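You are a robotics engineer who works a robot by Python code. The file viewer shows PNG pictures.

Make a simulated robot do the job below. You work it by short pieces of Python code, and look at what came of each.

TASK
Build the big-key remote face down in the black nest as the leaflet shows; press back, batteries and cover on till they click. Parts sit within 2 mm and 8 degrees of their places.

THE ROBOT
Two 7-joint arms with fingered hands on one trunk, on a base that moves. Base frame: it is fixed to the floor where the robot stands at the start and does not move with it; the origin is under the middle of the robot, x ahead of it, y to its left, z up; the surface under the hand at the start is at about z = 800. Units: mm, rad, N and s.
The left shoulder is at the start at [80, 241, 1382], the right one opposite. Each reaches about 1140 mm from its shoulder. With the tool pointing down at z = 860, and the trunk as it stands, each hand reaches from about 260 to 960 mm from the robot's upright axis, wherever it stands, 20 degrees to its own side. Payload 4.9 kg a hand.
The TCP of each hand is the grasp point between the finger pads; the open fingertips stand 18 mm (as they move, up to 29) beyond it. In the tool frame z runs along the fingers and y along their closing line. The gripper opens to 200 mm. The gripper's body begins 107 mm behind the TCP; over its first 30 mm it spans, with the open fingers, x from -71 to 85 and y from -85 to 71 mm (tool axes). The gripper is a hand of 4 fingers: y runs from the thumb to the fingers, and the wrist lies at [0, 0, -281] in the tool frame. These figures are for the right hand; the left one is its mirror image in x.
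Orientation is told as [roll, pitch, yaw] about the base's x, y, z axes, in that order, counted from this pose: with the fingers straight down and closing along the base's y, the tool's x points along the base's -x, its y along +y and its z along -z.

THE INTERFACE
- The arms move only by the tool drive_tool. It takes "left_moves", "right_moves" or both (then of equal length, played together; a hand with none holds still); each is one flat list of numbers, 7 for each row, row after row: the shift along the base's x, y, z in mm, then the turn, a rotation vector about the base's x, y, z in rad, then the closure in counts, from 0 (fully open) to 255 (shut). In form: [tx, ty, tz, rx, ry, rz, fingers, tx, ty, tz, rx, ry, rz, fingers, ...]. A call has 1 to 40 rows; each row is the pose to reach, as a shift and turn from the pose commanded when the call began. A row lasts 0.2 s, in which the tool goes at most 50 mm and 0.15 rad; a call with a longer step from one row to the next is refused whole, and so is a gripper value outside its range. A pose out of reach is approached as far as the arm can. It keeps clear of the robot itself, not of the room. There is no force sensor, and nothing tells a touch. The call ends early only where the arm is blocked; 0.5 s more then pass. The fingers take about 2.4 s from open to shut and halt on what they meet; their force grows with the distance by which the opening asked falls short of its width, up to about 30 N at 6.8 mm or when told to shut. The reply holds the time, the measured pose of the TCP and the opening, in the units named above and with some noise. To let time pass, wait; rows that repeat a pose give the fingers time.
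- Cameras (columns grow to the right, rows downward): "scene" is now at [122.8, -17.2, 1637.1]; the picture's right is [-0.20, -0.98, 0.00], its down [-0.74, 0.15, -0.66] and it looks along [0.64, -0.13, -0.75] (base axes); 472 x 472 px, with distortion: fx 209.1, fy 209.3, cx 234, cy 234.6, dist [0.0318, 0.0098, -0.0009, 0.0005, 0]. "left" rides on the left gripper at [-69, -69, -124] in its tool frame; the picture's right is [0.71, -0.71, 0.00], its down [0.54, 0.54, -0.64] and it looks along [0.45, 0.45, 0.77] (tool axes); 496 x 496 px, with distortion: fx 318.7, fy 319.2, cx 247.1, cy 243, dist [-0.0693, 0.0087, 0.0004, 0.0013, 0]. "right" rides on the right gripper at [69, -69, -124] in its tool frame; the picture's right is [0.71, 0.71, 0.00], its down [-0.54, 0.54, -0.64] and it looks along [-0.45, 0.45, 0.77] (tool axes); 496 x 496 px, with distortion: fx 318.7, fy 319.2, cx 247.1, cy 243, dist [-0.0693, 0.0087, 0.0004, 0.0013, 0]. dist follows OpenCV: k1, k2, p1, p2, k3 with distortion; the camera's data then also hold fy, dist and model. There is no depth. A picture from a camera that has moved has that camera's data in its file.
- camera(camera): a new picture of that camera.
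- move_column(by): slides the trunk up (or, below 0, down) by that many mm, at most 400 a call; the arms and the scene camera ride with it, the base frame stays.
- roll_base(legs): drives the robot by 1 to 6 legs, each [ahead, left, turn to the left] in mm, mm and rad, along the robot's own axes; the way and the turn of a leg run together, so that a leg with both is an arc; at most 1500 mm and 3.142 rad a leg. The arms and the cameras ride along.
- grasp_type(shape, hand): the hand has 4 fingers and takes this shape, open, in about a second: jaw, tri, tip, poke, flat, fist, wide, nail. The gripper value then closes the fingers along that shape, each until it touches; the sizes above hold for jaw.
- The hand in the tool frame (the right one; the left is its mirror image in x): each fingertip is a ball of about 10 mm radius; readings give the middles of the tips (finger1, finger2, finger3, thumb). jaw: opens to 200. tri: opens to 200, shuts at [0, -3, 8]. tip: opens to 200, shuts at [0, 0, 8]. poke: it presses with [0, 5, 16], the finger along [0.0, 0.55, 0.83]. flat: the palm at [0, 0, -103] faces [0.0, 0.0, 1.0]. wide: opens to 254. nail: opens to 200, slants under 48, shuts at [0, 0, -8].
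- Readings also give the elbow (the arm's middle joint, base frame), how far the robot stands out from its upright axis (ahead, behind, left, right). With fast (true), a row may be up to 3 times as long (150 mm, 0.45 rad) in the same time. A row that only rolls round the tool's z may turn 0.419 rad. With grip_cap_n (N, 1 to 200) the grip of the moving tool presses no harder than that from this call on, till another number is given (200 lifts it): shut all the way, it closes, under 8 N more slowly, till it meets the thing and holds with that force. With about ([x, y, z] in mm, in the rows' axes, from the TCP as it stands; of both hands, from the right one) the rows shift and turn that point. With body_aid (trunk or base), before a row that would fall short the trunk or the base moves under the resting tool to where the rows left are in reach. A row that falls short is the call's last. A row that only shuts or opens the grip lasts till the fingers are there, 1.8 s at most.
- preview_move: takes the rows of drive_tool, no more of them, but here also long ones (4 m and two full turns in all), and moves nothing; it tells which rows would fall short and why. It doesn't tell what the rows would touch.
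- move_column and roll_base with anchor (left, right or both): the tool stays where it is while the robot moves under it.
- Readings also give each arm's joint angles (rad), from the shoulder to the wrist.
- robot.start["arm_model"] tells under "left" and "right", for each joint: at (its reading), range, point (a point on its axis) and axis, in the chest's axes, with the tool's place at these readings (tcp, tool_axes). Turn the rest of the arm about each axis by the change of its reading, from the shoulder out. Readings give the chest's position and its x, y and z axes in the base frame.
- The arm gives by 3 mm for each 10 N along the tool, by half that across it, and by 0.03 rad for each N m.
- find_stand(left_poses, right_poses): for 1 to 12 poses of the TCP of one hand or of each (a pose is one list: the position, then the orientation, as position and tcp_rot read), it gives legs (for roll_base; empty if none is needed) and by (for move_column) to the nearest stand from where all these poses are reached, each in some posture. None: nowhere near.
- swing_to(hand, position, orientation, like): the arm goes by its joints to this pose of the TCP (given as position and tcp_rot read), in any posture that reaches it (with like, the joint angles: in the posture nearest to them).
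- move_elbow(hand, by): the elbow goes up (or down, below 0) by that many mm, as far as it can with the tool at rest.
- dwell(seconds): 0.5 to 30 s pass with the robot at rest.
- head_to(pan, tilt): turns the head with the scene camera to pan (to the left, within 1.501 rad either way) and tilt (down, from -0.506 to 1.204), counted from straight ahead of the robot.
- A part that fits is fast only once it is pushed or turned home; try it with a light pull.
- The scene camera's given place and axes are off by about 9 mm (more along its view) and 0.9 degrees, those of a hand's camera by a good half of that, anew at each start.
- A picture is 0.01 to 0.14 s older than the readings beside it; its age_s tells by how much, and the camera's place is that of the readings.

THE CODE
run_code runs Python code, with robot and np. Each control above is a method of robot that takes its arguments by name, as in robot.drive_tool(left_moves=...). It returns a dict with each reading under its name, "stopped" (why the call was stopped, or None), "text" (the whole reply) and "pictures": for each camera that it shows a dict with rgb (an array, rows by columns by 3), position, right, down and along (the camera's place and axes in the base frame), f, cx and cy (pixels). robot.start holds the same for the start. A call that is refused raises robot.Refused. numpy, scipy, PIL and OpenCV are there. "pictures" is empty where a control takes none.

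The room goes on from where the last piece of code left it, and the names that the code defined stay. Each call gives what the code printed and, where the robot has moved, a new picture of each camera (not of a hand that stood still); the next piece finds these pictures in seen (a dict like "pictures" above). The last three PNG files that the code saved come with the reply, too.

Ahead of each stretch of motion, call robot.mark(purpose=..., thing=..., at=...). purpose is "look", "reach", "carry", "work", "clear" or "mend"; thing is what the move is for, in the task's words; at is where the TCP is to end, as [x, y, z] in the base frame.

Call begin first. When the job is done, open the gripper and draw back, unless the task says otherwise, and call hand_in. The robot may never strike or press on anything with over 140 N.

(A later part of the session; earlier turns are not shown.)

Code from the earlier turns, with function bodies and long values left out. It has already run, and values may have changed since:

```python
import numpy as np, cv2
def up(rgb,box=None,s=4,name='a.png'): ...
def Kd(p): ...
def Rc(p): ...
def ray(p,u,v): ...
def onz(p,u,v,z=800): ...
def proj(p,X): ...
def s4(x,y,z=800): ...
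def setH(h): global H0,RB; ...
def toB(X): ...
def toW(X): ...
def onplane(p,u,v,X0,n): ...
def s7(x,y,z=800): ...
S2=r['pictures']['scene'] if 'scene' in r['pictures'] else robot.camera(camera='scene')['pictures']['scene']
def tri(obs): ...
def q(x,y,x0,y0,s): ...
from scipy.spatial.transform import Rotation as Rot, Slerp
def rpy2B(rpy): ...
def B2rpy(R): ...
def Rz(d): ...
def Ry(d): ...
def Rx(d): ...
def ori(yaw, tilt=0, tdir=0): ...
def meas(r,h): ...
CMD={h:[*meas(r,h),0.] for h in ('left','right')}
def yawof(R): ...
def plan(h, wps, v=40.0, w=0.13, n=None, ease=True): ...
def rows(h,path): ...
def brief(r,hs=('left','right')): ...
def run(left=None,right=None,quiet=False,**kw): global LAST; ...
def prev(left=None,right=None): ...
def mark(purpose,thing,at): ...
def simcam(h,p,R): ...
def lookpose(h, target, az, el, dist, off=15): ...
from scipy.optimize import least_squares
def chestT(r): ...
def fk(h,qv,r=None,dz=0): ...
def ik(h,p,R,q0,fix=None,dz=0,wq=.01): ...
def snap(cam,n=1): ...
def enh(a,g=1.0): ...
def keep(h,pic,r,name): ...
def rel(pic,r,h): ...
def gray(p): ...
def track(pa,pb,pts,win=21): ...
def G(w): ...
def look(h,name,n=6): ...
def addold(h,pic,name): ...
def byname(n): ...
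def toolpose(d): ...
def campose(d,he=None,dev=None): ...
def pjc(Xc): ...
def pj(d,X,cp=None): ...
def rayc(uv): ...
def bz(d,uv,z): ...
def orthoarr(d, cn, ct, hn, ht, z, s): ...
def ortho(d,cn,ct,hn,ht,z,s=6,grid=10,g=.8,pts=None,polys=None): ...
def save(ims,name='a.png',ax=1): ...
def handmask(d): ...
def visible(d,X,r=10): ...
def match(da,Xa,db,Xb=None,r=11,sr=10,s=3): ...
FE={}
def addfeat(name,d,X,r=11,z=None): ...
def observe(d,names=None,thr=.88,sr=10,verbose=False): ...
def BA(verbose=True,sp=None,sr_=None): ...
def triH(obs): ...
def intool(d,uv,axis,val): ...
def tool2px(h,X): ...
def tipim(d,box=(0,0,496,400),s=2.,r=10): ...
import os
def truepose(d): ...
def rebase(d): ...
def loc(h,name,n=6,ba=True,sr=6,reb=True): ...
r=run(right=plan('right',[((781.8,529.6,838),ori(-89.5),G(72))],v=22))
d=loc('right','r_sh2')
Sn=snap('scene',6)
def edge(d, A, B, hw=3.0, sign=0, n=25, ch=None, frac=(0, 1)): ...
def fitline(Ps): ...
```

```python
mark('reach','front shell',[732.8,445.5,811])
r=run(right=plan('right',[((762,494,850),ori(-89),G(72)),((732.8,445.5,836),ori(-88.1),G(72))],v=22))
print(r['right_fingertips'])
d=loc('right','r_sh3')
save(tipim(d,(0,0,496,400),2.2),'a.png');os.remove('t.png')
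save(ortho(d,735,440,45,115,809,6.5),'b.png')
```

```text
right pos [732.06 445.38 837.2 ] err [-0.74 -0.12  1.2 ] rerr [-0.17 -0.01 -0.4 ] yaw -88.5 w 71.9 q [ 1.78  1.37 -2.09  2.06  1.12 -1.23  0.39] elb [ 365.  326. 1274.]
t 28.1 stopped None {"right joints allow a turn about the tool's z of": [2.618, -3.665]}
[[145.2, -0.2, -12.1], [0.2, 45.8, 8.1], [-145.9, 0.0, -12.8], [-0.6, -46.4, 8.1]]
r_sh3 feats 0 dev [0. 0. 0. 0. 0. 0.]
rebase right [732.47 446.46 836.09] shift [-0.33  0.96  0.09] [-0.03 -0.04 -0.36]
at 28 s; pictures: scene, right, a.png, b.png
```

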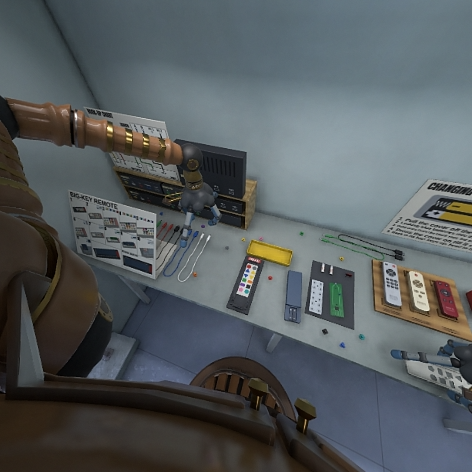

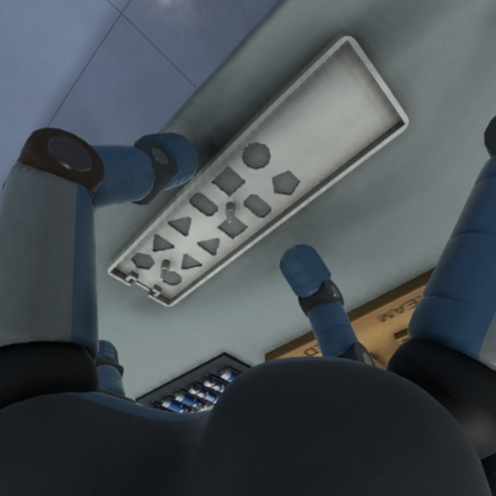

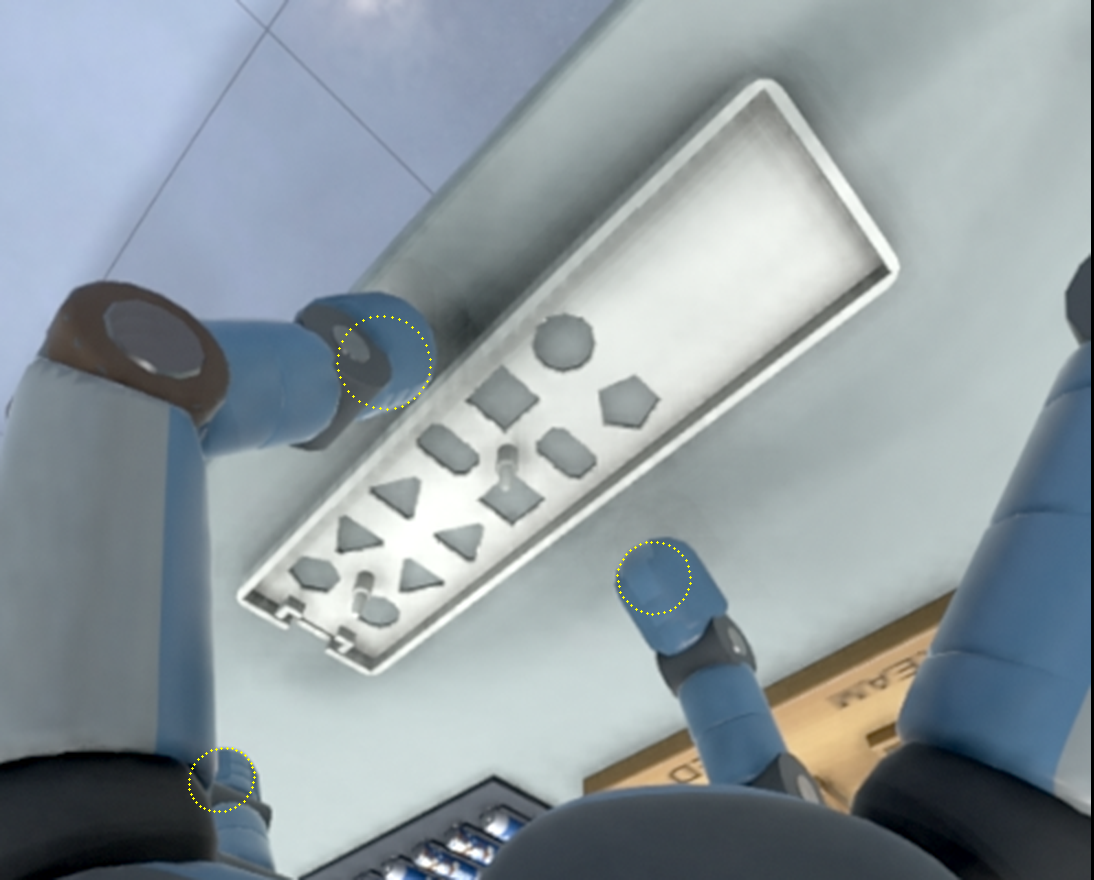

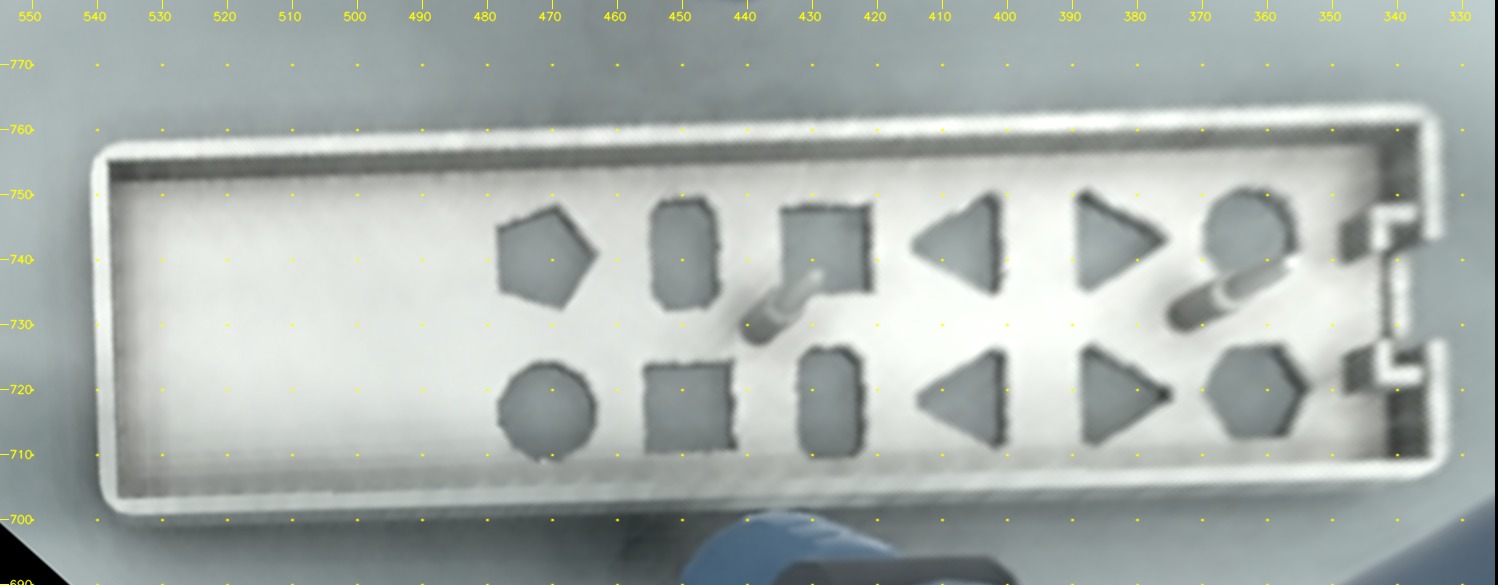

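```python
def shellpose(d,c,yaw,z,L=209.,W=57.6):
    e=Rz(yaw)[:,0];f=Rz(yaw)[:,1];c=np.array([c[0],c[1],z]);o=[]
    l=fitline(edge(d,c+f*W/2-e*95,c+f*W/2+e*90,2,-1));r_=fitline(edge(d,c-f*W/2-e*95,c-f*W/2+e*90,2,1))
    t=fitline(edge(d,c-e*L/2-f*22,c-e*L/2+f*22,2,-1));hd=fitline(np.vstack([edge(d,c+e*L/2-f*24,c+e*L/2-f*12,2.5,1,8),edge(d,c+e*L/2+f*12,c+e*L/2+f*24,2.5,1,8)]))
    print('L',(l[0]-c[:2])@f[:2],l[1:],'R',(r_[0]-c[:2])@f[:2],r_[1:],'T',(t[0]-c[:2])@e[:2],'H',(hd[0]-c[:2])@e[:2])
shellpose(d,(732.3,436),-88.3,809)
r=LAST=robot.grasp_type(shape='tip',hand='right');CMD['right'][2]=0
p0=CMD['right'][0].copy();R1=ori(-88.3)
path=[(p0,CMD['right'][1],G(w)) for w in (184,168,152,136,120,105,92)]+[(p0+(np.array([732,445.5,822])-p0)*s,R1,G(w)) for s,w in ((.1,82),(.3,76),(.55,72),(.8,70),(1,70))]
r=run(right=path);print(r['right_fingertips'])
d=loc('right','r_sh4');shellpose(d,(732.3,436),-88.3,809)
```

```text
L 28.82072317031953 (np.float64(-88.30261836255632), np.float64(0.03160956829706868)) R -28.60672420673471 (np.float64(-88.31107678127381), np.float64(0.014234347230040849)) T -104.40497281689454 H 103.20121594737341
right pos [731.76 443.56 821.  ] err [-0.24 -1.94 -1.  ] rerr [0.05 0.12 0.43] yaw -87.9 w 69.2 q [ 1.77  1.35 -2.11  2.03  1.11 -1.21  0.37] elb [ 367.  327. 1264.]
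t 34.8 stopped None {"right joints allow a turn about the tool's z of": [2.618, -3.665]}
[[143.4, -0.3, -10.9], [-0.6, 43.9, 7.9], [-143.0, -0.2, -10.6], [-0.1, -43.7, 8.0]]
r_sh4 feats 0 dev [0. 0. 0. 0. 0. 0.]
rebase right [732.22 444.66 821.12] shift [ 0.22 -0.84 -0.88] [-0.05  0.02  0.42]
L 28.76524048530715 (np.float64(-88.22897913724903), np.float64(0.027660389968084474)) R -28.55657650203225 (np.float64(-88.24047921334548), np.float64(0.02037749346907638)) T -104.15877169759477 H 103.23868130371625
at 35 s; pictures: scene, right
```

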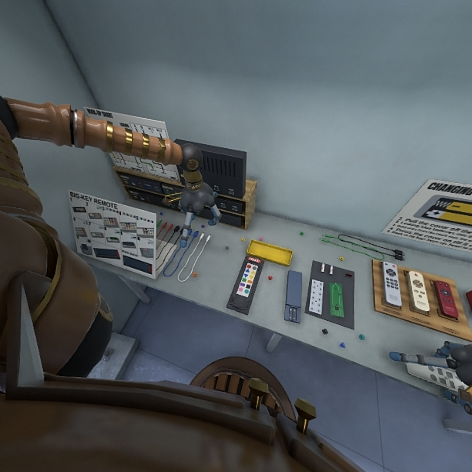

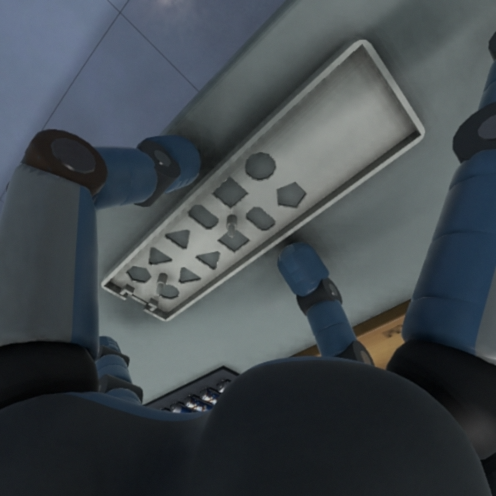

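```python
pg=np.array([732.1,444.7,817.6])
r=run(right=[(pg+[0,0,1.2],R1,G(70)),(pg,R1,G(70)),(pg,R1,G(62)),(pg,R1,G(45))],grip_cap_n=10);print(r['right_fingertips'])
d=loc('right','r_sh5',reb=False);print(toolpose(d)[0]);shellpose(d,(732.3,436),-88.3,809)
up(enh(d['rgb'],.7),(80,20,440,340),3.5,'a.png')
```

```text
right pos [730.34 446.03 819.2 ] err [-1.76  1.33  1.6 ] rerr [ 0.    0.   -0.03] yaw -88.3 w 57.9 q [ 1.78  1.35 -2.11  2.03  1.1  -1.21  0.38] elb [ 360.  327. 1262.]
t 36.5 stopped None {"right joints allow a turn about the tool's z of": [2.618, -3.665]}
[[132.5, 0.2, -2.1], [0.0, 32.6, 4.7], [-129.6, 0.4, -1.6], [-0.2, -34.4, 5.5]]
r_sh5 feats 0 dev [0. 0. 0. 0. 0. 0.]
[731.29 445.33 819.94]
L 27.30564732467691 (np.float64(-87.97174037812646), np.float64(0.04936056955272399)) R -30.42985653630339 (np.float64(-88.02393055405771), np.float64(0.028474558486638078)) T -104.2133213702095 H 104.89638311669782
at 37 s; pictures: scene, right, a.png
```

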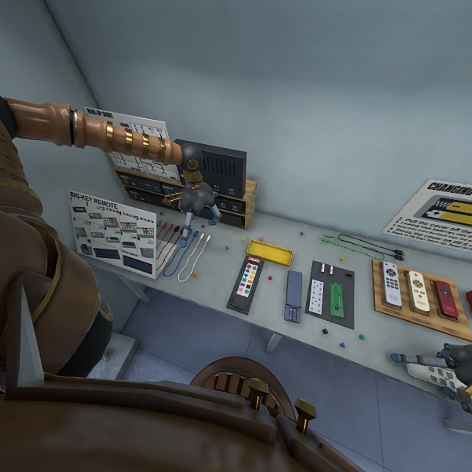

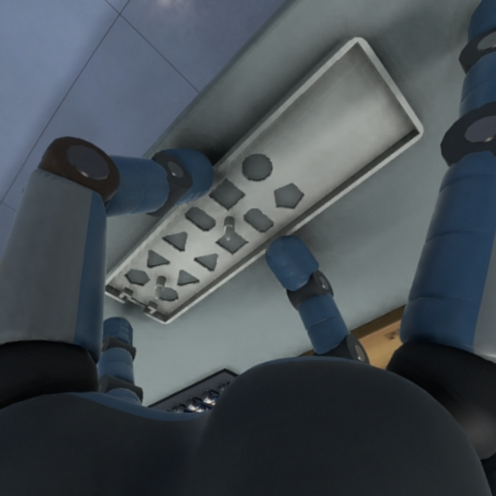

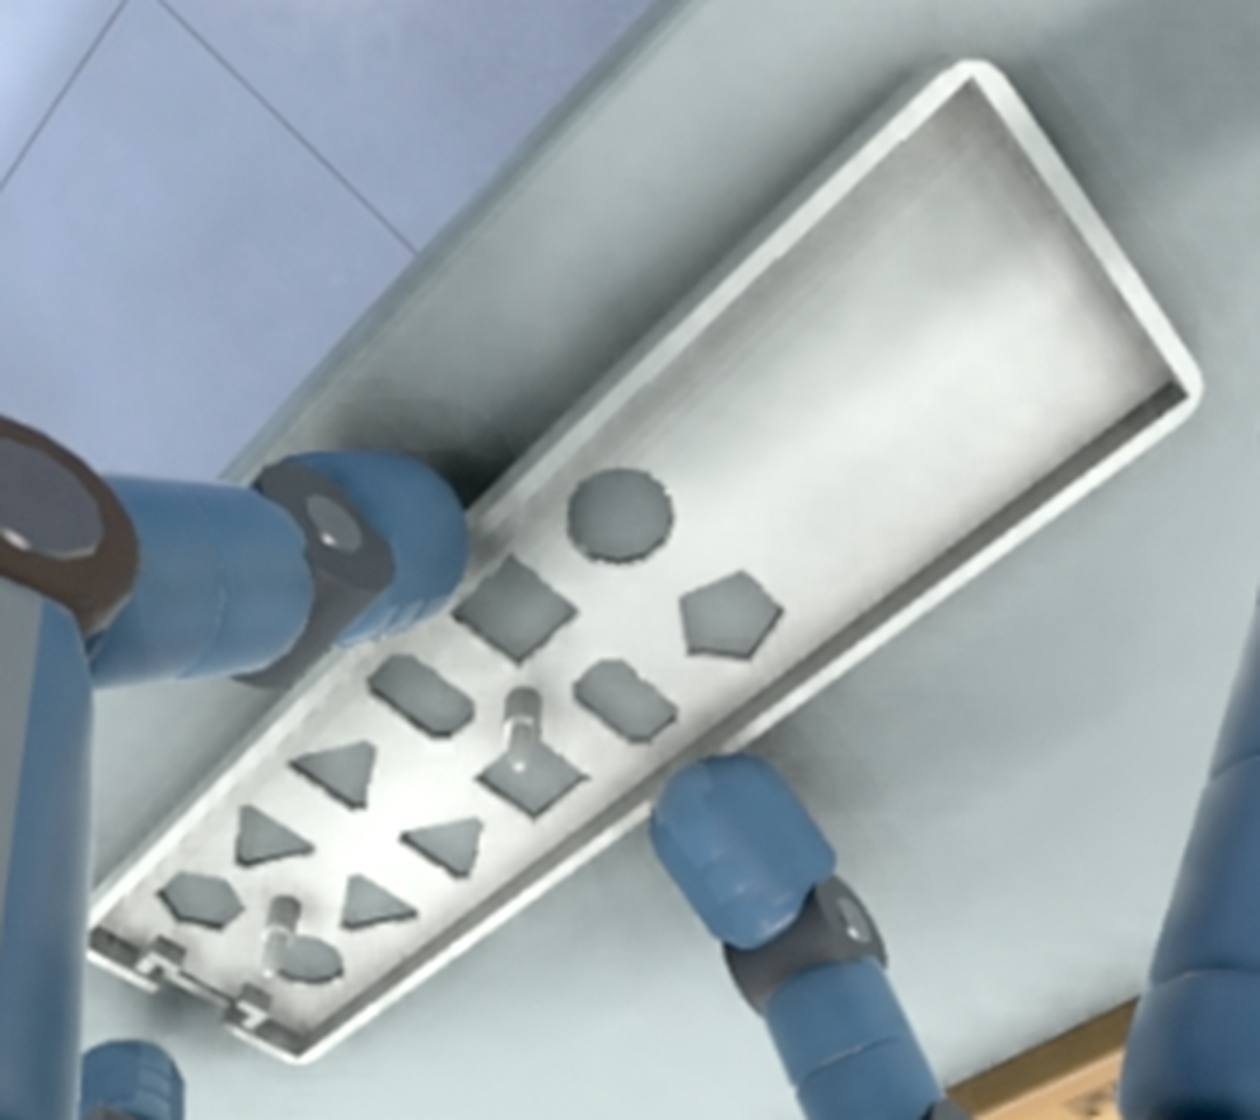

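```python
save([tipim(byname('r_sh4'),(60,80,496,400),2.1),tipim(d,(60,80,496,400),2.1)],'a.png');os.remove('t.png')
```

```text
at 37 s; pictures: a.png
```

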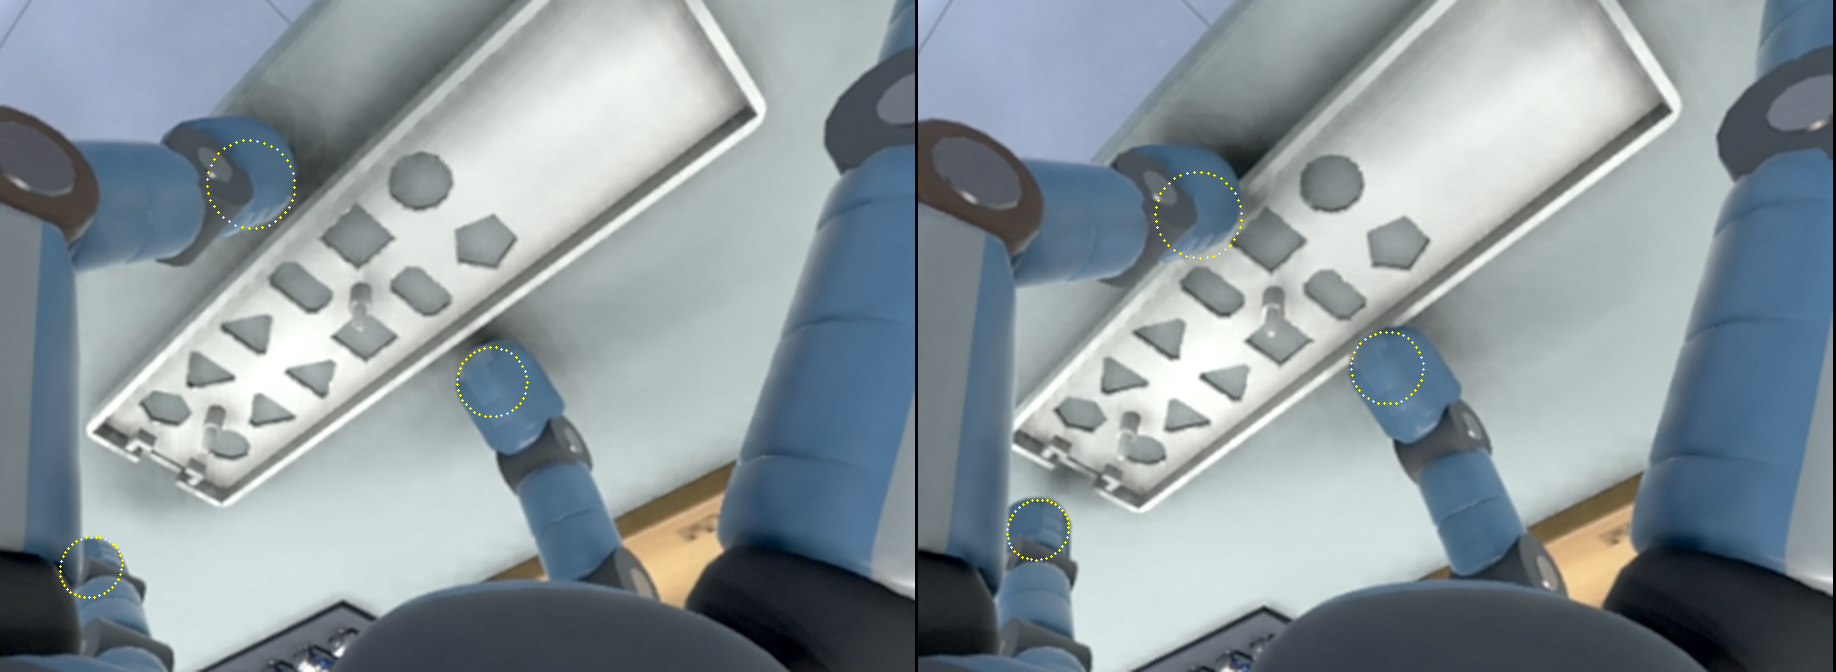

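```python
mark('carry','front shell',[801,1116,832])
r=run(right=[(pg+[0,0,z],R1,G(45)) for z in (3,7,11,14)]);print(r['right_fingertips'])
d=loc('right','r_sh6',reb=False);print(toolpose(d)[0])
save([tipim(byname('r_sh5'),(60,0,496,400),2.1),tipim(d,(60,0,496,400),2.1)],'a.png');os.remove('t.png')
```

```text
right pos [732.01 444.82 832.9 ] err [-0.09  0.12  1.3 ] rerr [-0.    0.11 -0.03] yaw -88.3 w 48.5 q [ 1.78  1.36 -2.09  2.05  1.12 -1.23  0.38] elb [ 367.  330. 1270.]
t 37.8 stopped None {"right joints allow a turn about the tool's z of": [2.618, -3.665]}
[[145.8, -0.3, -13.1], [-0.2, 31.4, 6.6], [-141.7, -1.2, -10.5], [0.0, -32.1, 7.0]]
r_sh6 feats 0 dev [0. 0. 0. 0. 0. 0.]
[732.07 445.59 831.2 ]
at 38 s; pictures: scene, right, a.png
```

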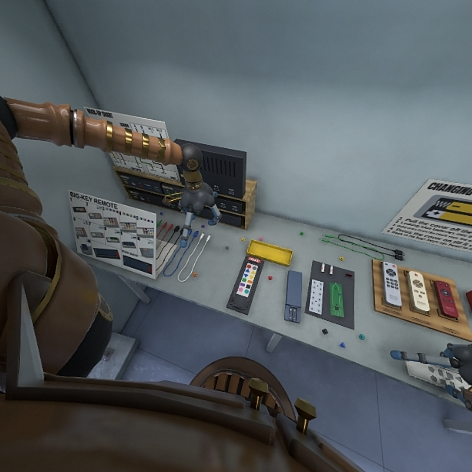

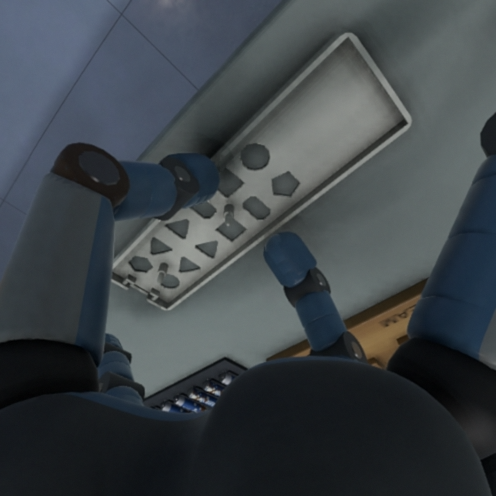

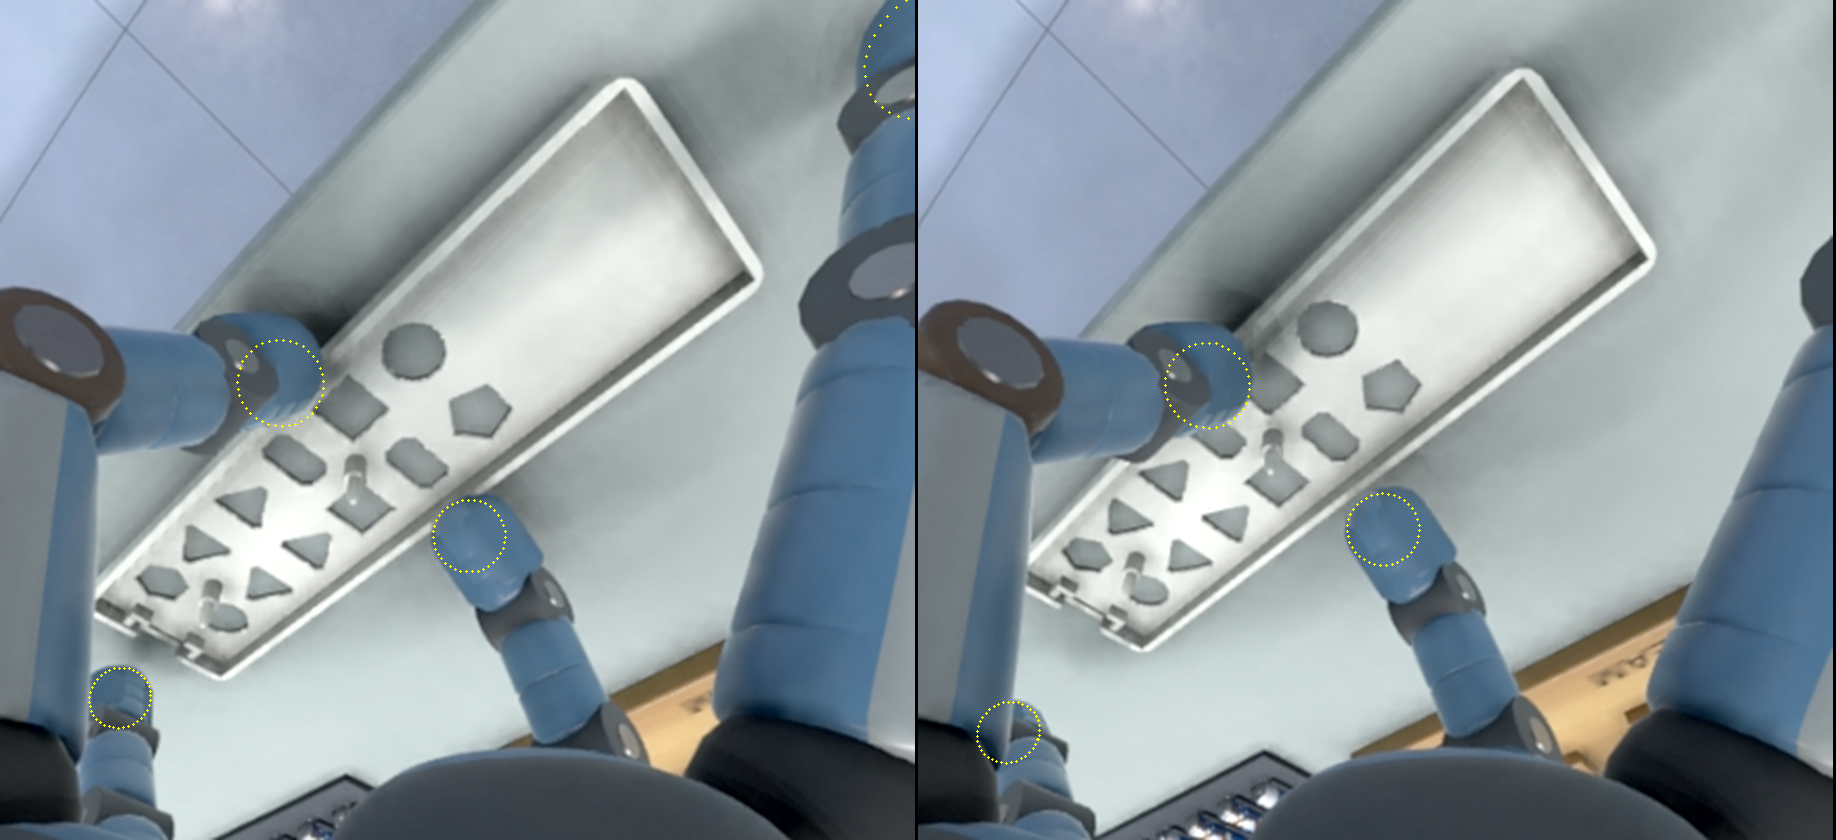

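```python
def edgepx(d,T,A,B,hw,sign,n=15,ch=None):
    R,t=T;Pp=edge(d,R@np.array(A,float)+t,R@np.array(B,float)+t,hw,sign,n,ch);return pj(d,Pp)
def fitrigid(obs,T0,dof=6,extra=None):
    # obs: list of (d,A,B,uv) model segments and edge pixels
    R0,t0=T0
    def pose(x): return Rot.from_rotvec([x[3]*.01,x[4]*.01,x[5]*.01]).as_matrix()@R0,t0+x[:3]
    pre=[]
    for d,A,B,uv in obs:
        c,Rr=campose(d);v=rayc(uv)@Rr.T;v/=np.linalg.norm(v,axis=1,keepdims=True);pre.append((c,v,np.array(A,float),np.array(B,float)))
    free={6:[0,1,2,3,4,5],4:[0,1,2,5],3:[0,1,5]}[dof] if isinstance(dof,int) else dof
    def full(y): x=np.zeros(6);x[free]=y;return x
    def f(y):
        R,t=pose(full(y));o=[]
        for c,v,A,B in pre:
            nn=np.cross(R@A+t-c,R@B+t-c);o.append(v@nn/np.linalg.norm(nn)*319)
        return np.concatenate(o)
    s=least_squares(f,np.zeros(len(free)),loss='soft_l1',f_scale=.15);return pose(full(s.x)),np.median(np.abs(s.fun))
def desc(T): e=Rot.from_matrix(T[0]).as_euler('xyz',degrees=True);return 'pos %s roll %.2f pitch %.2f yaw %.2f'%(T[1],*e)
def rimsegs(L=210.,W=58.):
    l,w=L/2,W/2
    return [((-95,w,0),(-30,w,0),-1),((20,w,0),(95,w,0),-1),((-95,-w,0),(-45,-w,0),1),((55,-w,0),(95,-w,0),1),((-l,-22,0),(-l,22,0),1),((l,-24,0),(l,-13,0),-1),((l,13,0),(l,24,0),-1)]
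def fitmodel(ds,segs,T,dof=6,hw=1.5,it=2):
    for i in range(it):
        obs=[(d,s[0],s[1],edgepx(d,T,s[0],s[1],hw if i==0 else min(hw,1.),s[2],ch=s[3] if len(s)>3 else None)) for d in ds for s in segs]
        T,e=fitrigid(obs,T,dof)
    return T,e
for nm,c,yaw in [('r_shell_hi',(781.8,519.6),-89.5),('r_shell',(781.8,519.6),-89.5),('r_sh3',(732.4,436),-88.3),('r_sh4',(732.4,436),-88.3),('r_sh5',(730.9,436),-88.),('r_sh6',(730.9,436),-88.)]:
    for dof in (4,6):
        T,e=fitmodel([byname(nm)],rimsegs(),(Rz(yaw),np.array([*c,807.5])),dof,2.)
        print(nm,dof,desc(T),round(e,2))
save(ortho(byname('r_sh2'),752,530,20,25,807.3,20,grid=5),'a.png')
```

```text
r_shell_hi 4 pos [783.13 517.79 798.1 ] roll 0.00 pitch 0.00 yaw -89.61 0.41
r_shell_hi 6 pos [782.19 517.33 804.73] roll 1.41 pitch 3.93 yaw -89.03 0.13
r_shell 4 pos [783.   517.7  801.07] roll 0.00 pitch 0.00 yaw -89.57 0.31
r_shell 6 pos [782.37 517.23 804.86] roll 1.32 pitch 2.38 yaw -89.10 0.18
r_sh3 4 pos [733.45 437.45 806.34] roll 0.00 pitch 0.00 yaw -88.29 0.22
r_sh3 6 pos [733.37 437.17 806.61] roll 0.37 pitch 0.32 yaw -88.18 0.13
r_sh4 4 pos [733.53 437.2  806.46] roll 0.00 pitch 0.00 yaw -88.24 0.18
r_sh4 6 pos [733.49 436.99 806.61] roll 0.35 pitch 0.20 yaw -88.16 0.1
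r_sh5 4 pos [731.35 436.89 807.55] roll 0.00 pitch 0.00 yaw -87.99 0.18
r_sh5 6 pos [731.32 436.73 807.66] roll 0.34 pitch 0.15 yaw -87.94 0.12
r_sh6 4 pos [731.4  436.84 806.11] roll 0.00 pitch 0.00 yaw -88.04 0.23
r_sh6 6 pos [731.31 436.67 806.32] roll 0.45 pitch 0.23 yaw -87.99 0.1
at 38 s; pictures: a.png
```

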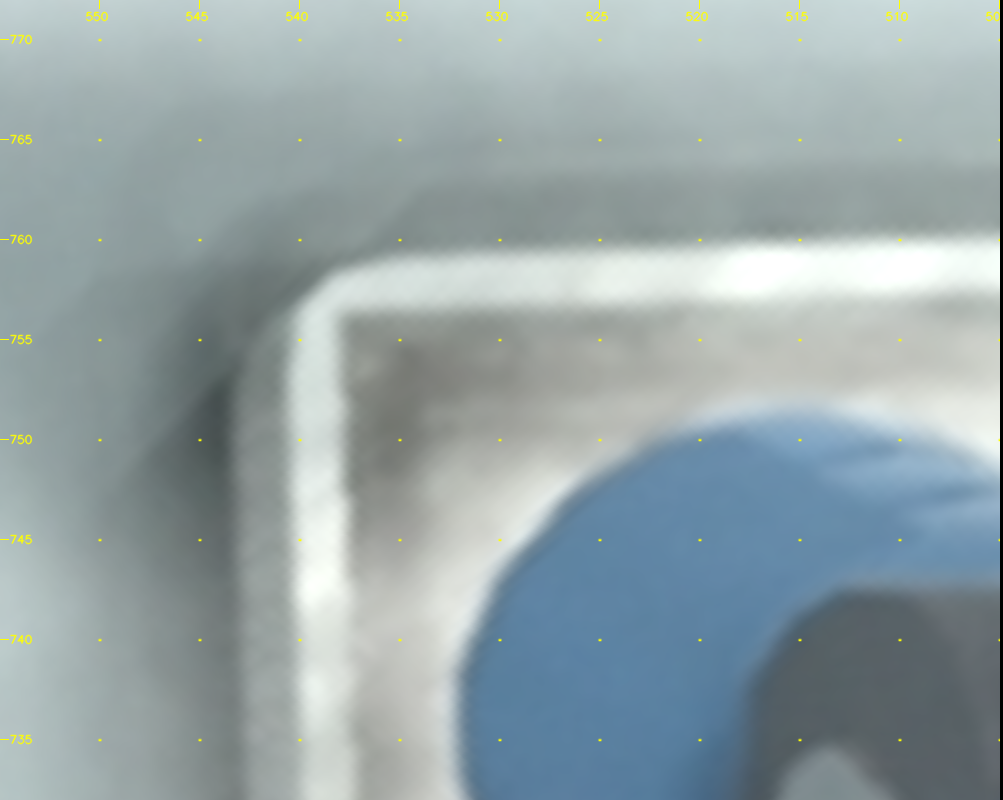

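```python
rebase(d)
mark('mend','front shell',[731.2,445,809])
r=LAST=robot.grasp_type(shape='nail',hand='right');CMD['right'][2]=0
R1=ori(-88.0);p0=CMD['right'][0].copy();pg=np.array([730.6,445,819.])
path=[(p0+(pg-p0)*s,R1,G(w)) for s,w in zip(np.r_[np.linspace(.02,.25,9),.4,.6,.8,1,1],(184,168,152,136,120,106,94,84,77,72,68,65,65,65))]
r=run(right=path,grip_cap_n=5);print(r['right_fingertips'])
d=loc('right','r_sh7')
T,e=fitmodel([d],rimsegs(),(Rz(-88),np.array([731.3,436.8,806.4])),4);print(desc(T),e)
save([tipim(byname('r_sh4'),(60,80,400,380),2.6),tipim(d,(60,80,400,380),2.6)],'a.png');os.remove('t.png')
```

```text
rebase right [732.07 445.59 831.2 ] shift [-0.03  0.89 -0.4 ] [-0.05  0.13 -0.2 ]
right pos [730.41 445.17 820.3 ] err [-0.19  0.17  1.3 ] rerr [ 0.18 -0.34  0.13] yaw -87.9 w 66.7 q [ 1.79  1.35 -2.11  2.04  1.1  -1.21  0.36] elb [ 361.  328. 1262.]
t 46.9 stopped None {"right joints allow a turn about the tool's z of": [2.618, -3.665]}
[[140.2, 0.2, -8.0], [0.5, 39.0, 4.3], [-139.5, -0.3, -7.8], [-0.1, -41.0, 4.1]]
r_sh7 feats 0 dev [0. 0. 0. 0. 0. 0.]
rebase right [730.6  444.7  819.91] shift [ 0.   -0.3   0.91] [ 0.17 -0.32  0.07]
pos [731.45 436.83 806.72] roll 0.00 pitch 0.00 yaw -88.02 0.18416868875691544
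at 47 s; pictures: scene, right, a.png
```

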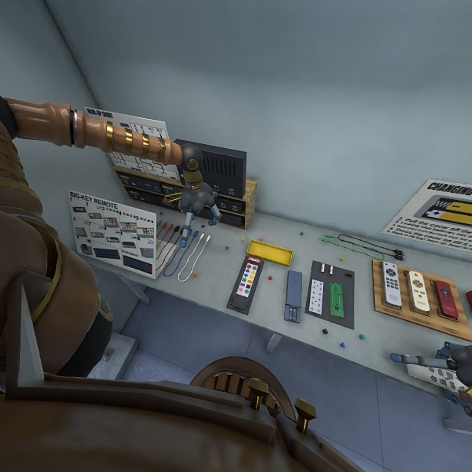

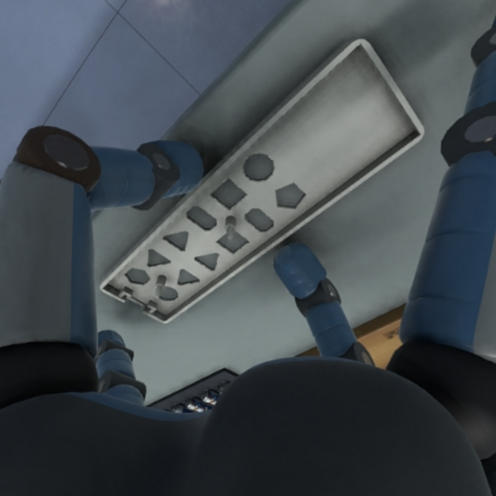

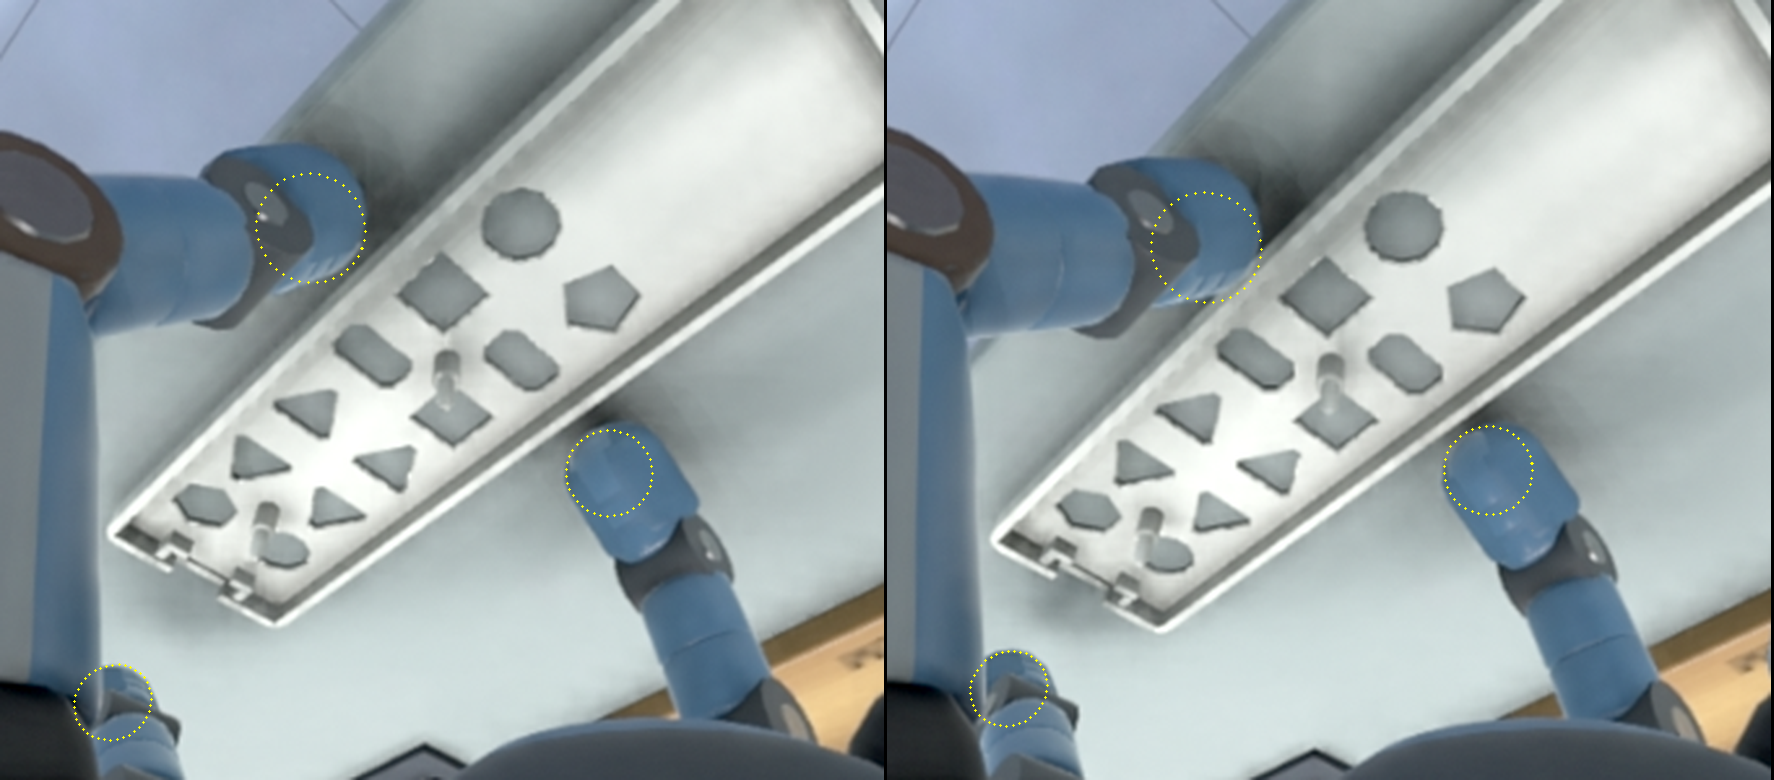

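```python
d2=snap('right',4);d2.update(h='right',tips=d['tips'])
print(d2['position']-d['position'],np.abs(d2['rgb']-d['rgb']).mean())
save([tipim(d2,(60,80,400,380),2.6),np.clip(128+4*(d2['rgb']-d['rgb']),0,255)],'a.png');os.remove('t.png')
print(robot.preview_move(right_moves=[0,0,0,0,0,0,G(65)])['text'])
```

```text
[-0.  0.  0.] 0.4023802200760203
every row is in reach
right fingertips at the last pose, as now bent (base frame): [[931.0, -17.0, 829.0], [877.0, -152.0, 817.0], [759.0, -238.0, 828.0], [813.0, -102.0, 816.0]]
at 47 s; pictures: scene, a.png
```

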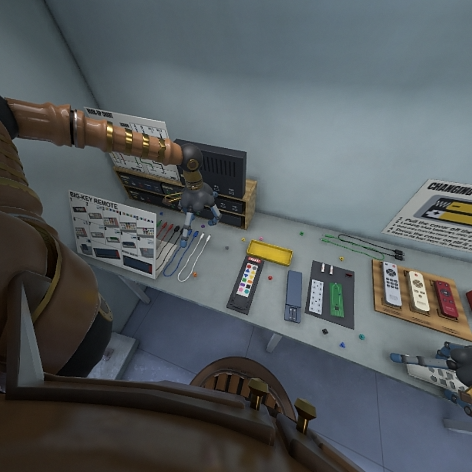

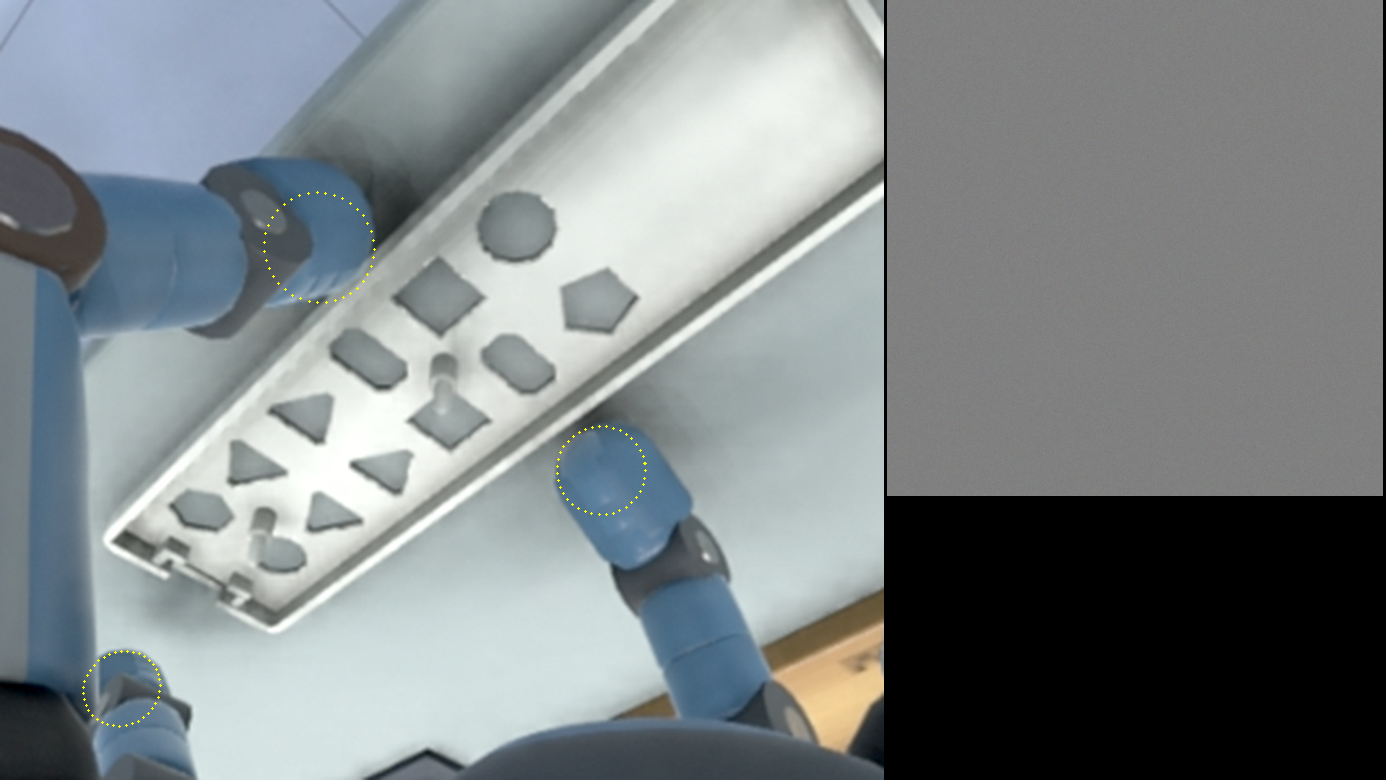

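```python
def tipsB(d):
    p,R=truepose(d);return d['tips']@R.T+p
pg=np.array([731.3,445,812.6]);p0=CMD['right'][0].copy()
r=run(right=[(p0+(pg-p0)*s,R1,G(65)) for s in (.35,.7,1,1)]);print(r['right_fingertips'])
d=loc('right','r_sh8',reb=False);print(toolpose(d)[0]);print(tipsB(d))
T,e=fitmodel([d],rimsegs(),(Rz(-88),np.array([731.3,436.8,806.4])),6);print(desc(T),e)
save([tipim(d,(60,80,400,380),3)],'a.png');os.remove('t.png')
```

```text
right pos [731.27 443.68 815.  ] err [-0.03 -1.32  2.4 ] rerr [-0.01  0.34  0.19] yaw -87.8 w 64.8 q [ 1.77  1.34 -2.11  2.02  1.1  -1.21  0.36] elb [ 369.  330. 1258.]
t 48.2 stopped None {"right joints allow a turn about the tool's z of": [2.618, -3.665]}
[[146.0, -0.2, -13.9], [0.0, 41.6, 2.9], [-146.4, -0.4, -13.5], [0.2, -42.1, 2.7]]
r_sh8 feats 0 dev [0. 0. 0. 0. 0. 0.]
[731.16 446.08 813.  ]
[[725.88 591.98 826.92]
 [772.72 447.55 809.87]
 [736.01 299.76 826.49]
 [689.06 444.79 810.54]]
pos [731.03 438.08 806.07] roll 0.18 pitch 0.21 yaw -87.95 0.11402980120222833
at 48 s; pictures: scene, right, a.png
```

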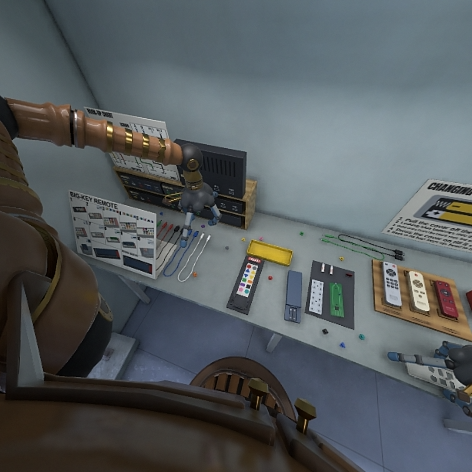

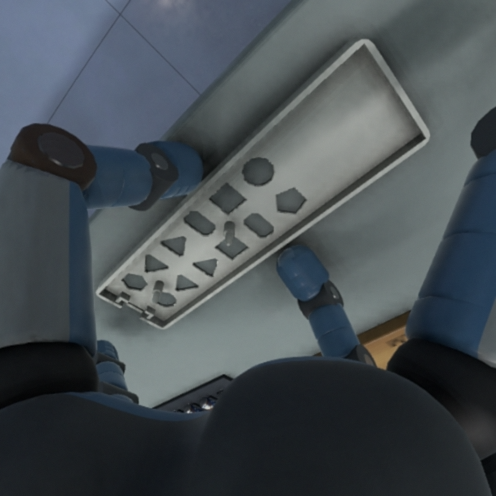

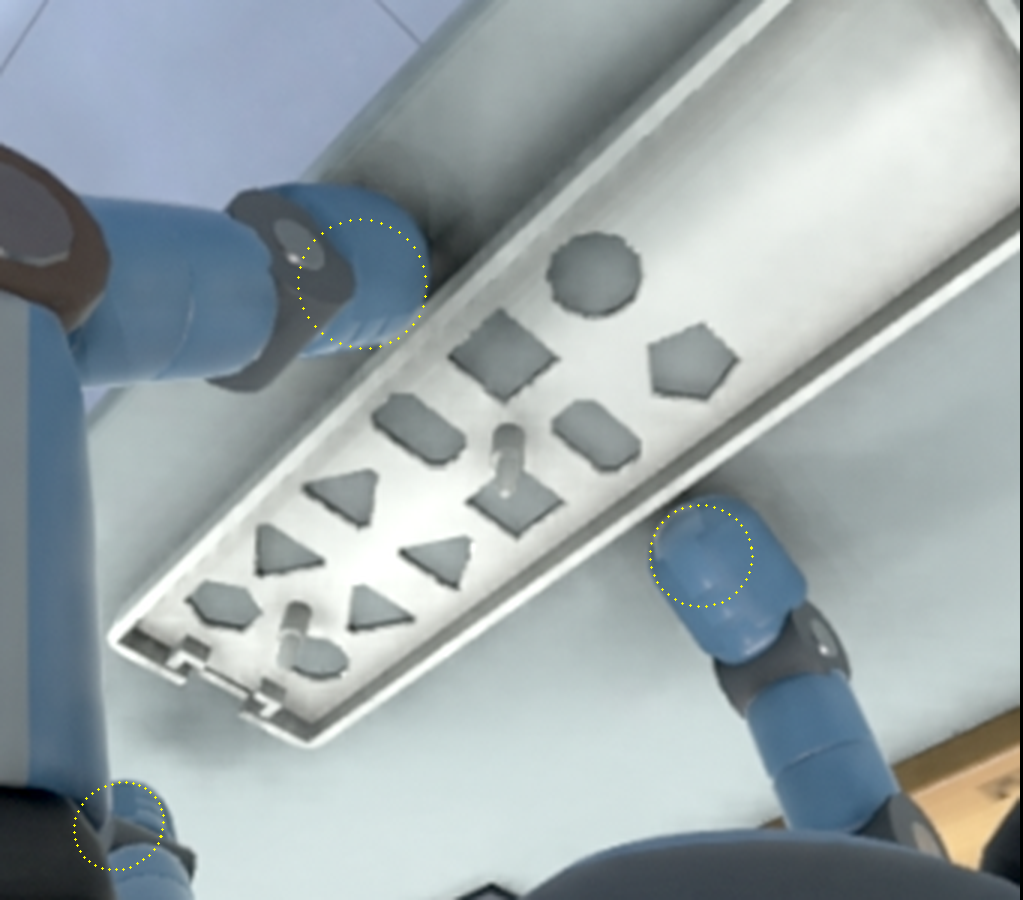

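```python
pg=np.array([731.3,445,0.])
r=run(right=[(pg+[0,0,z],R1,G(w)) for z,w in ((811,65),(808.6,61),(806.4,57),(806.2,0),(806.2,0),(806.2,0),(806.2,0),(806.2,0))],grip_cap_n=5);print(r['right_fingertips'])
d=loc('right','r_sh9',reb=False);print(toolpose(d)[0]);print(tipsB(d))
T,e=fitmodel([d],rimsegs(),(Rz(-88),np.array([731.3,436.8,806.9])),6,2.5);print(desc(T),e)
save([tipim(d,(60,20,460,380),3)],'a.png');os.remove('t.png')
```

```text
right pos [731.11 445.89 808.8 ] err [-0.19  0.89  2.6 ] rerr [-0.01  0.23  0.19] yaw -87.8 w 52.1 q [ 1.77  1.33 -2.12  2.01  1.09 -1.21  0.36] elb [ 368.  333. 1254.]
t 50.3 stopped None {"right joints allow a turn about the tool's z of": [2.618, -3.665]}
[[122.3, 0.0, 3.6], [0.5, 33.1, -5.8], [-123.4, -0.2, 3.3], [-0.1, -35.3, -4.1]]
r_sh9 feats 0 dev [0. 0. 0. 0. 0. 0.]
[731.21 446.08 810.04]
[[726.61 568.3  806.52]
 [764.27 447.82 815.79]
 [735.63 322.76 806.67]
 [695.94 444.65 814.2 ]]
pos [730.47 437.32 808.  ] roll 0.30 pitch 0.27 yaw -87.12 0.12334453912040483
at 50 s; pictures: scene, right, a.png
```

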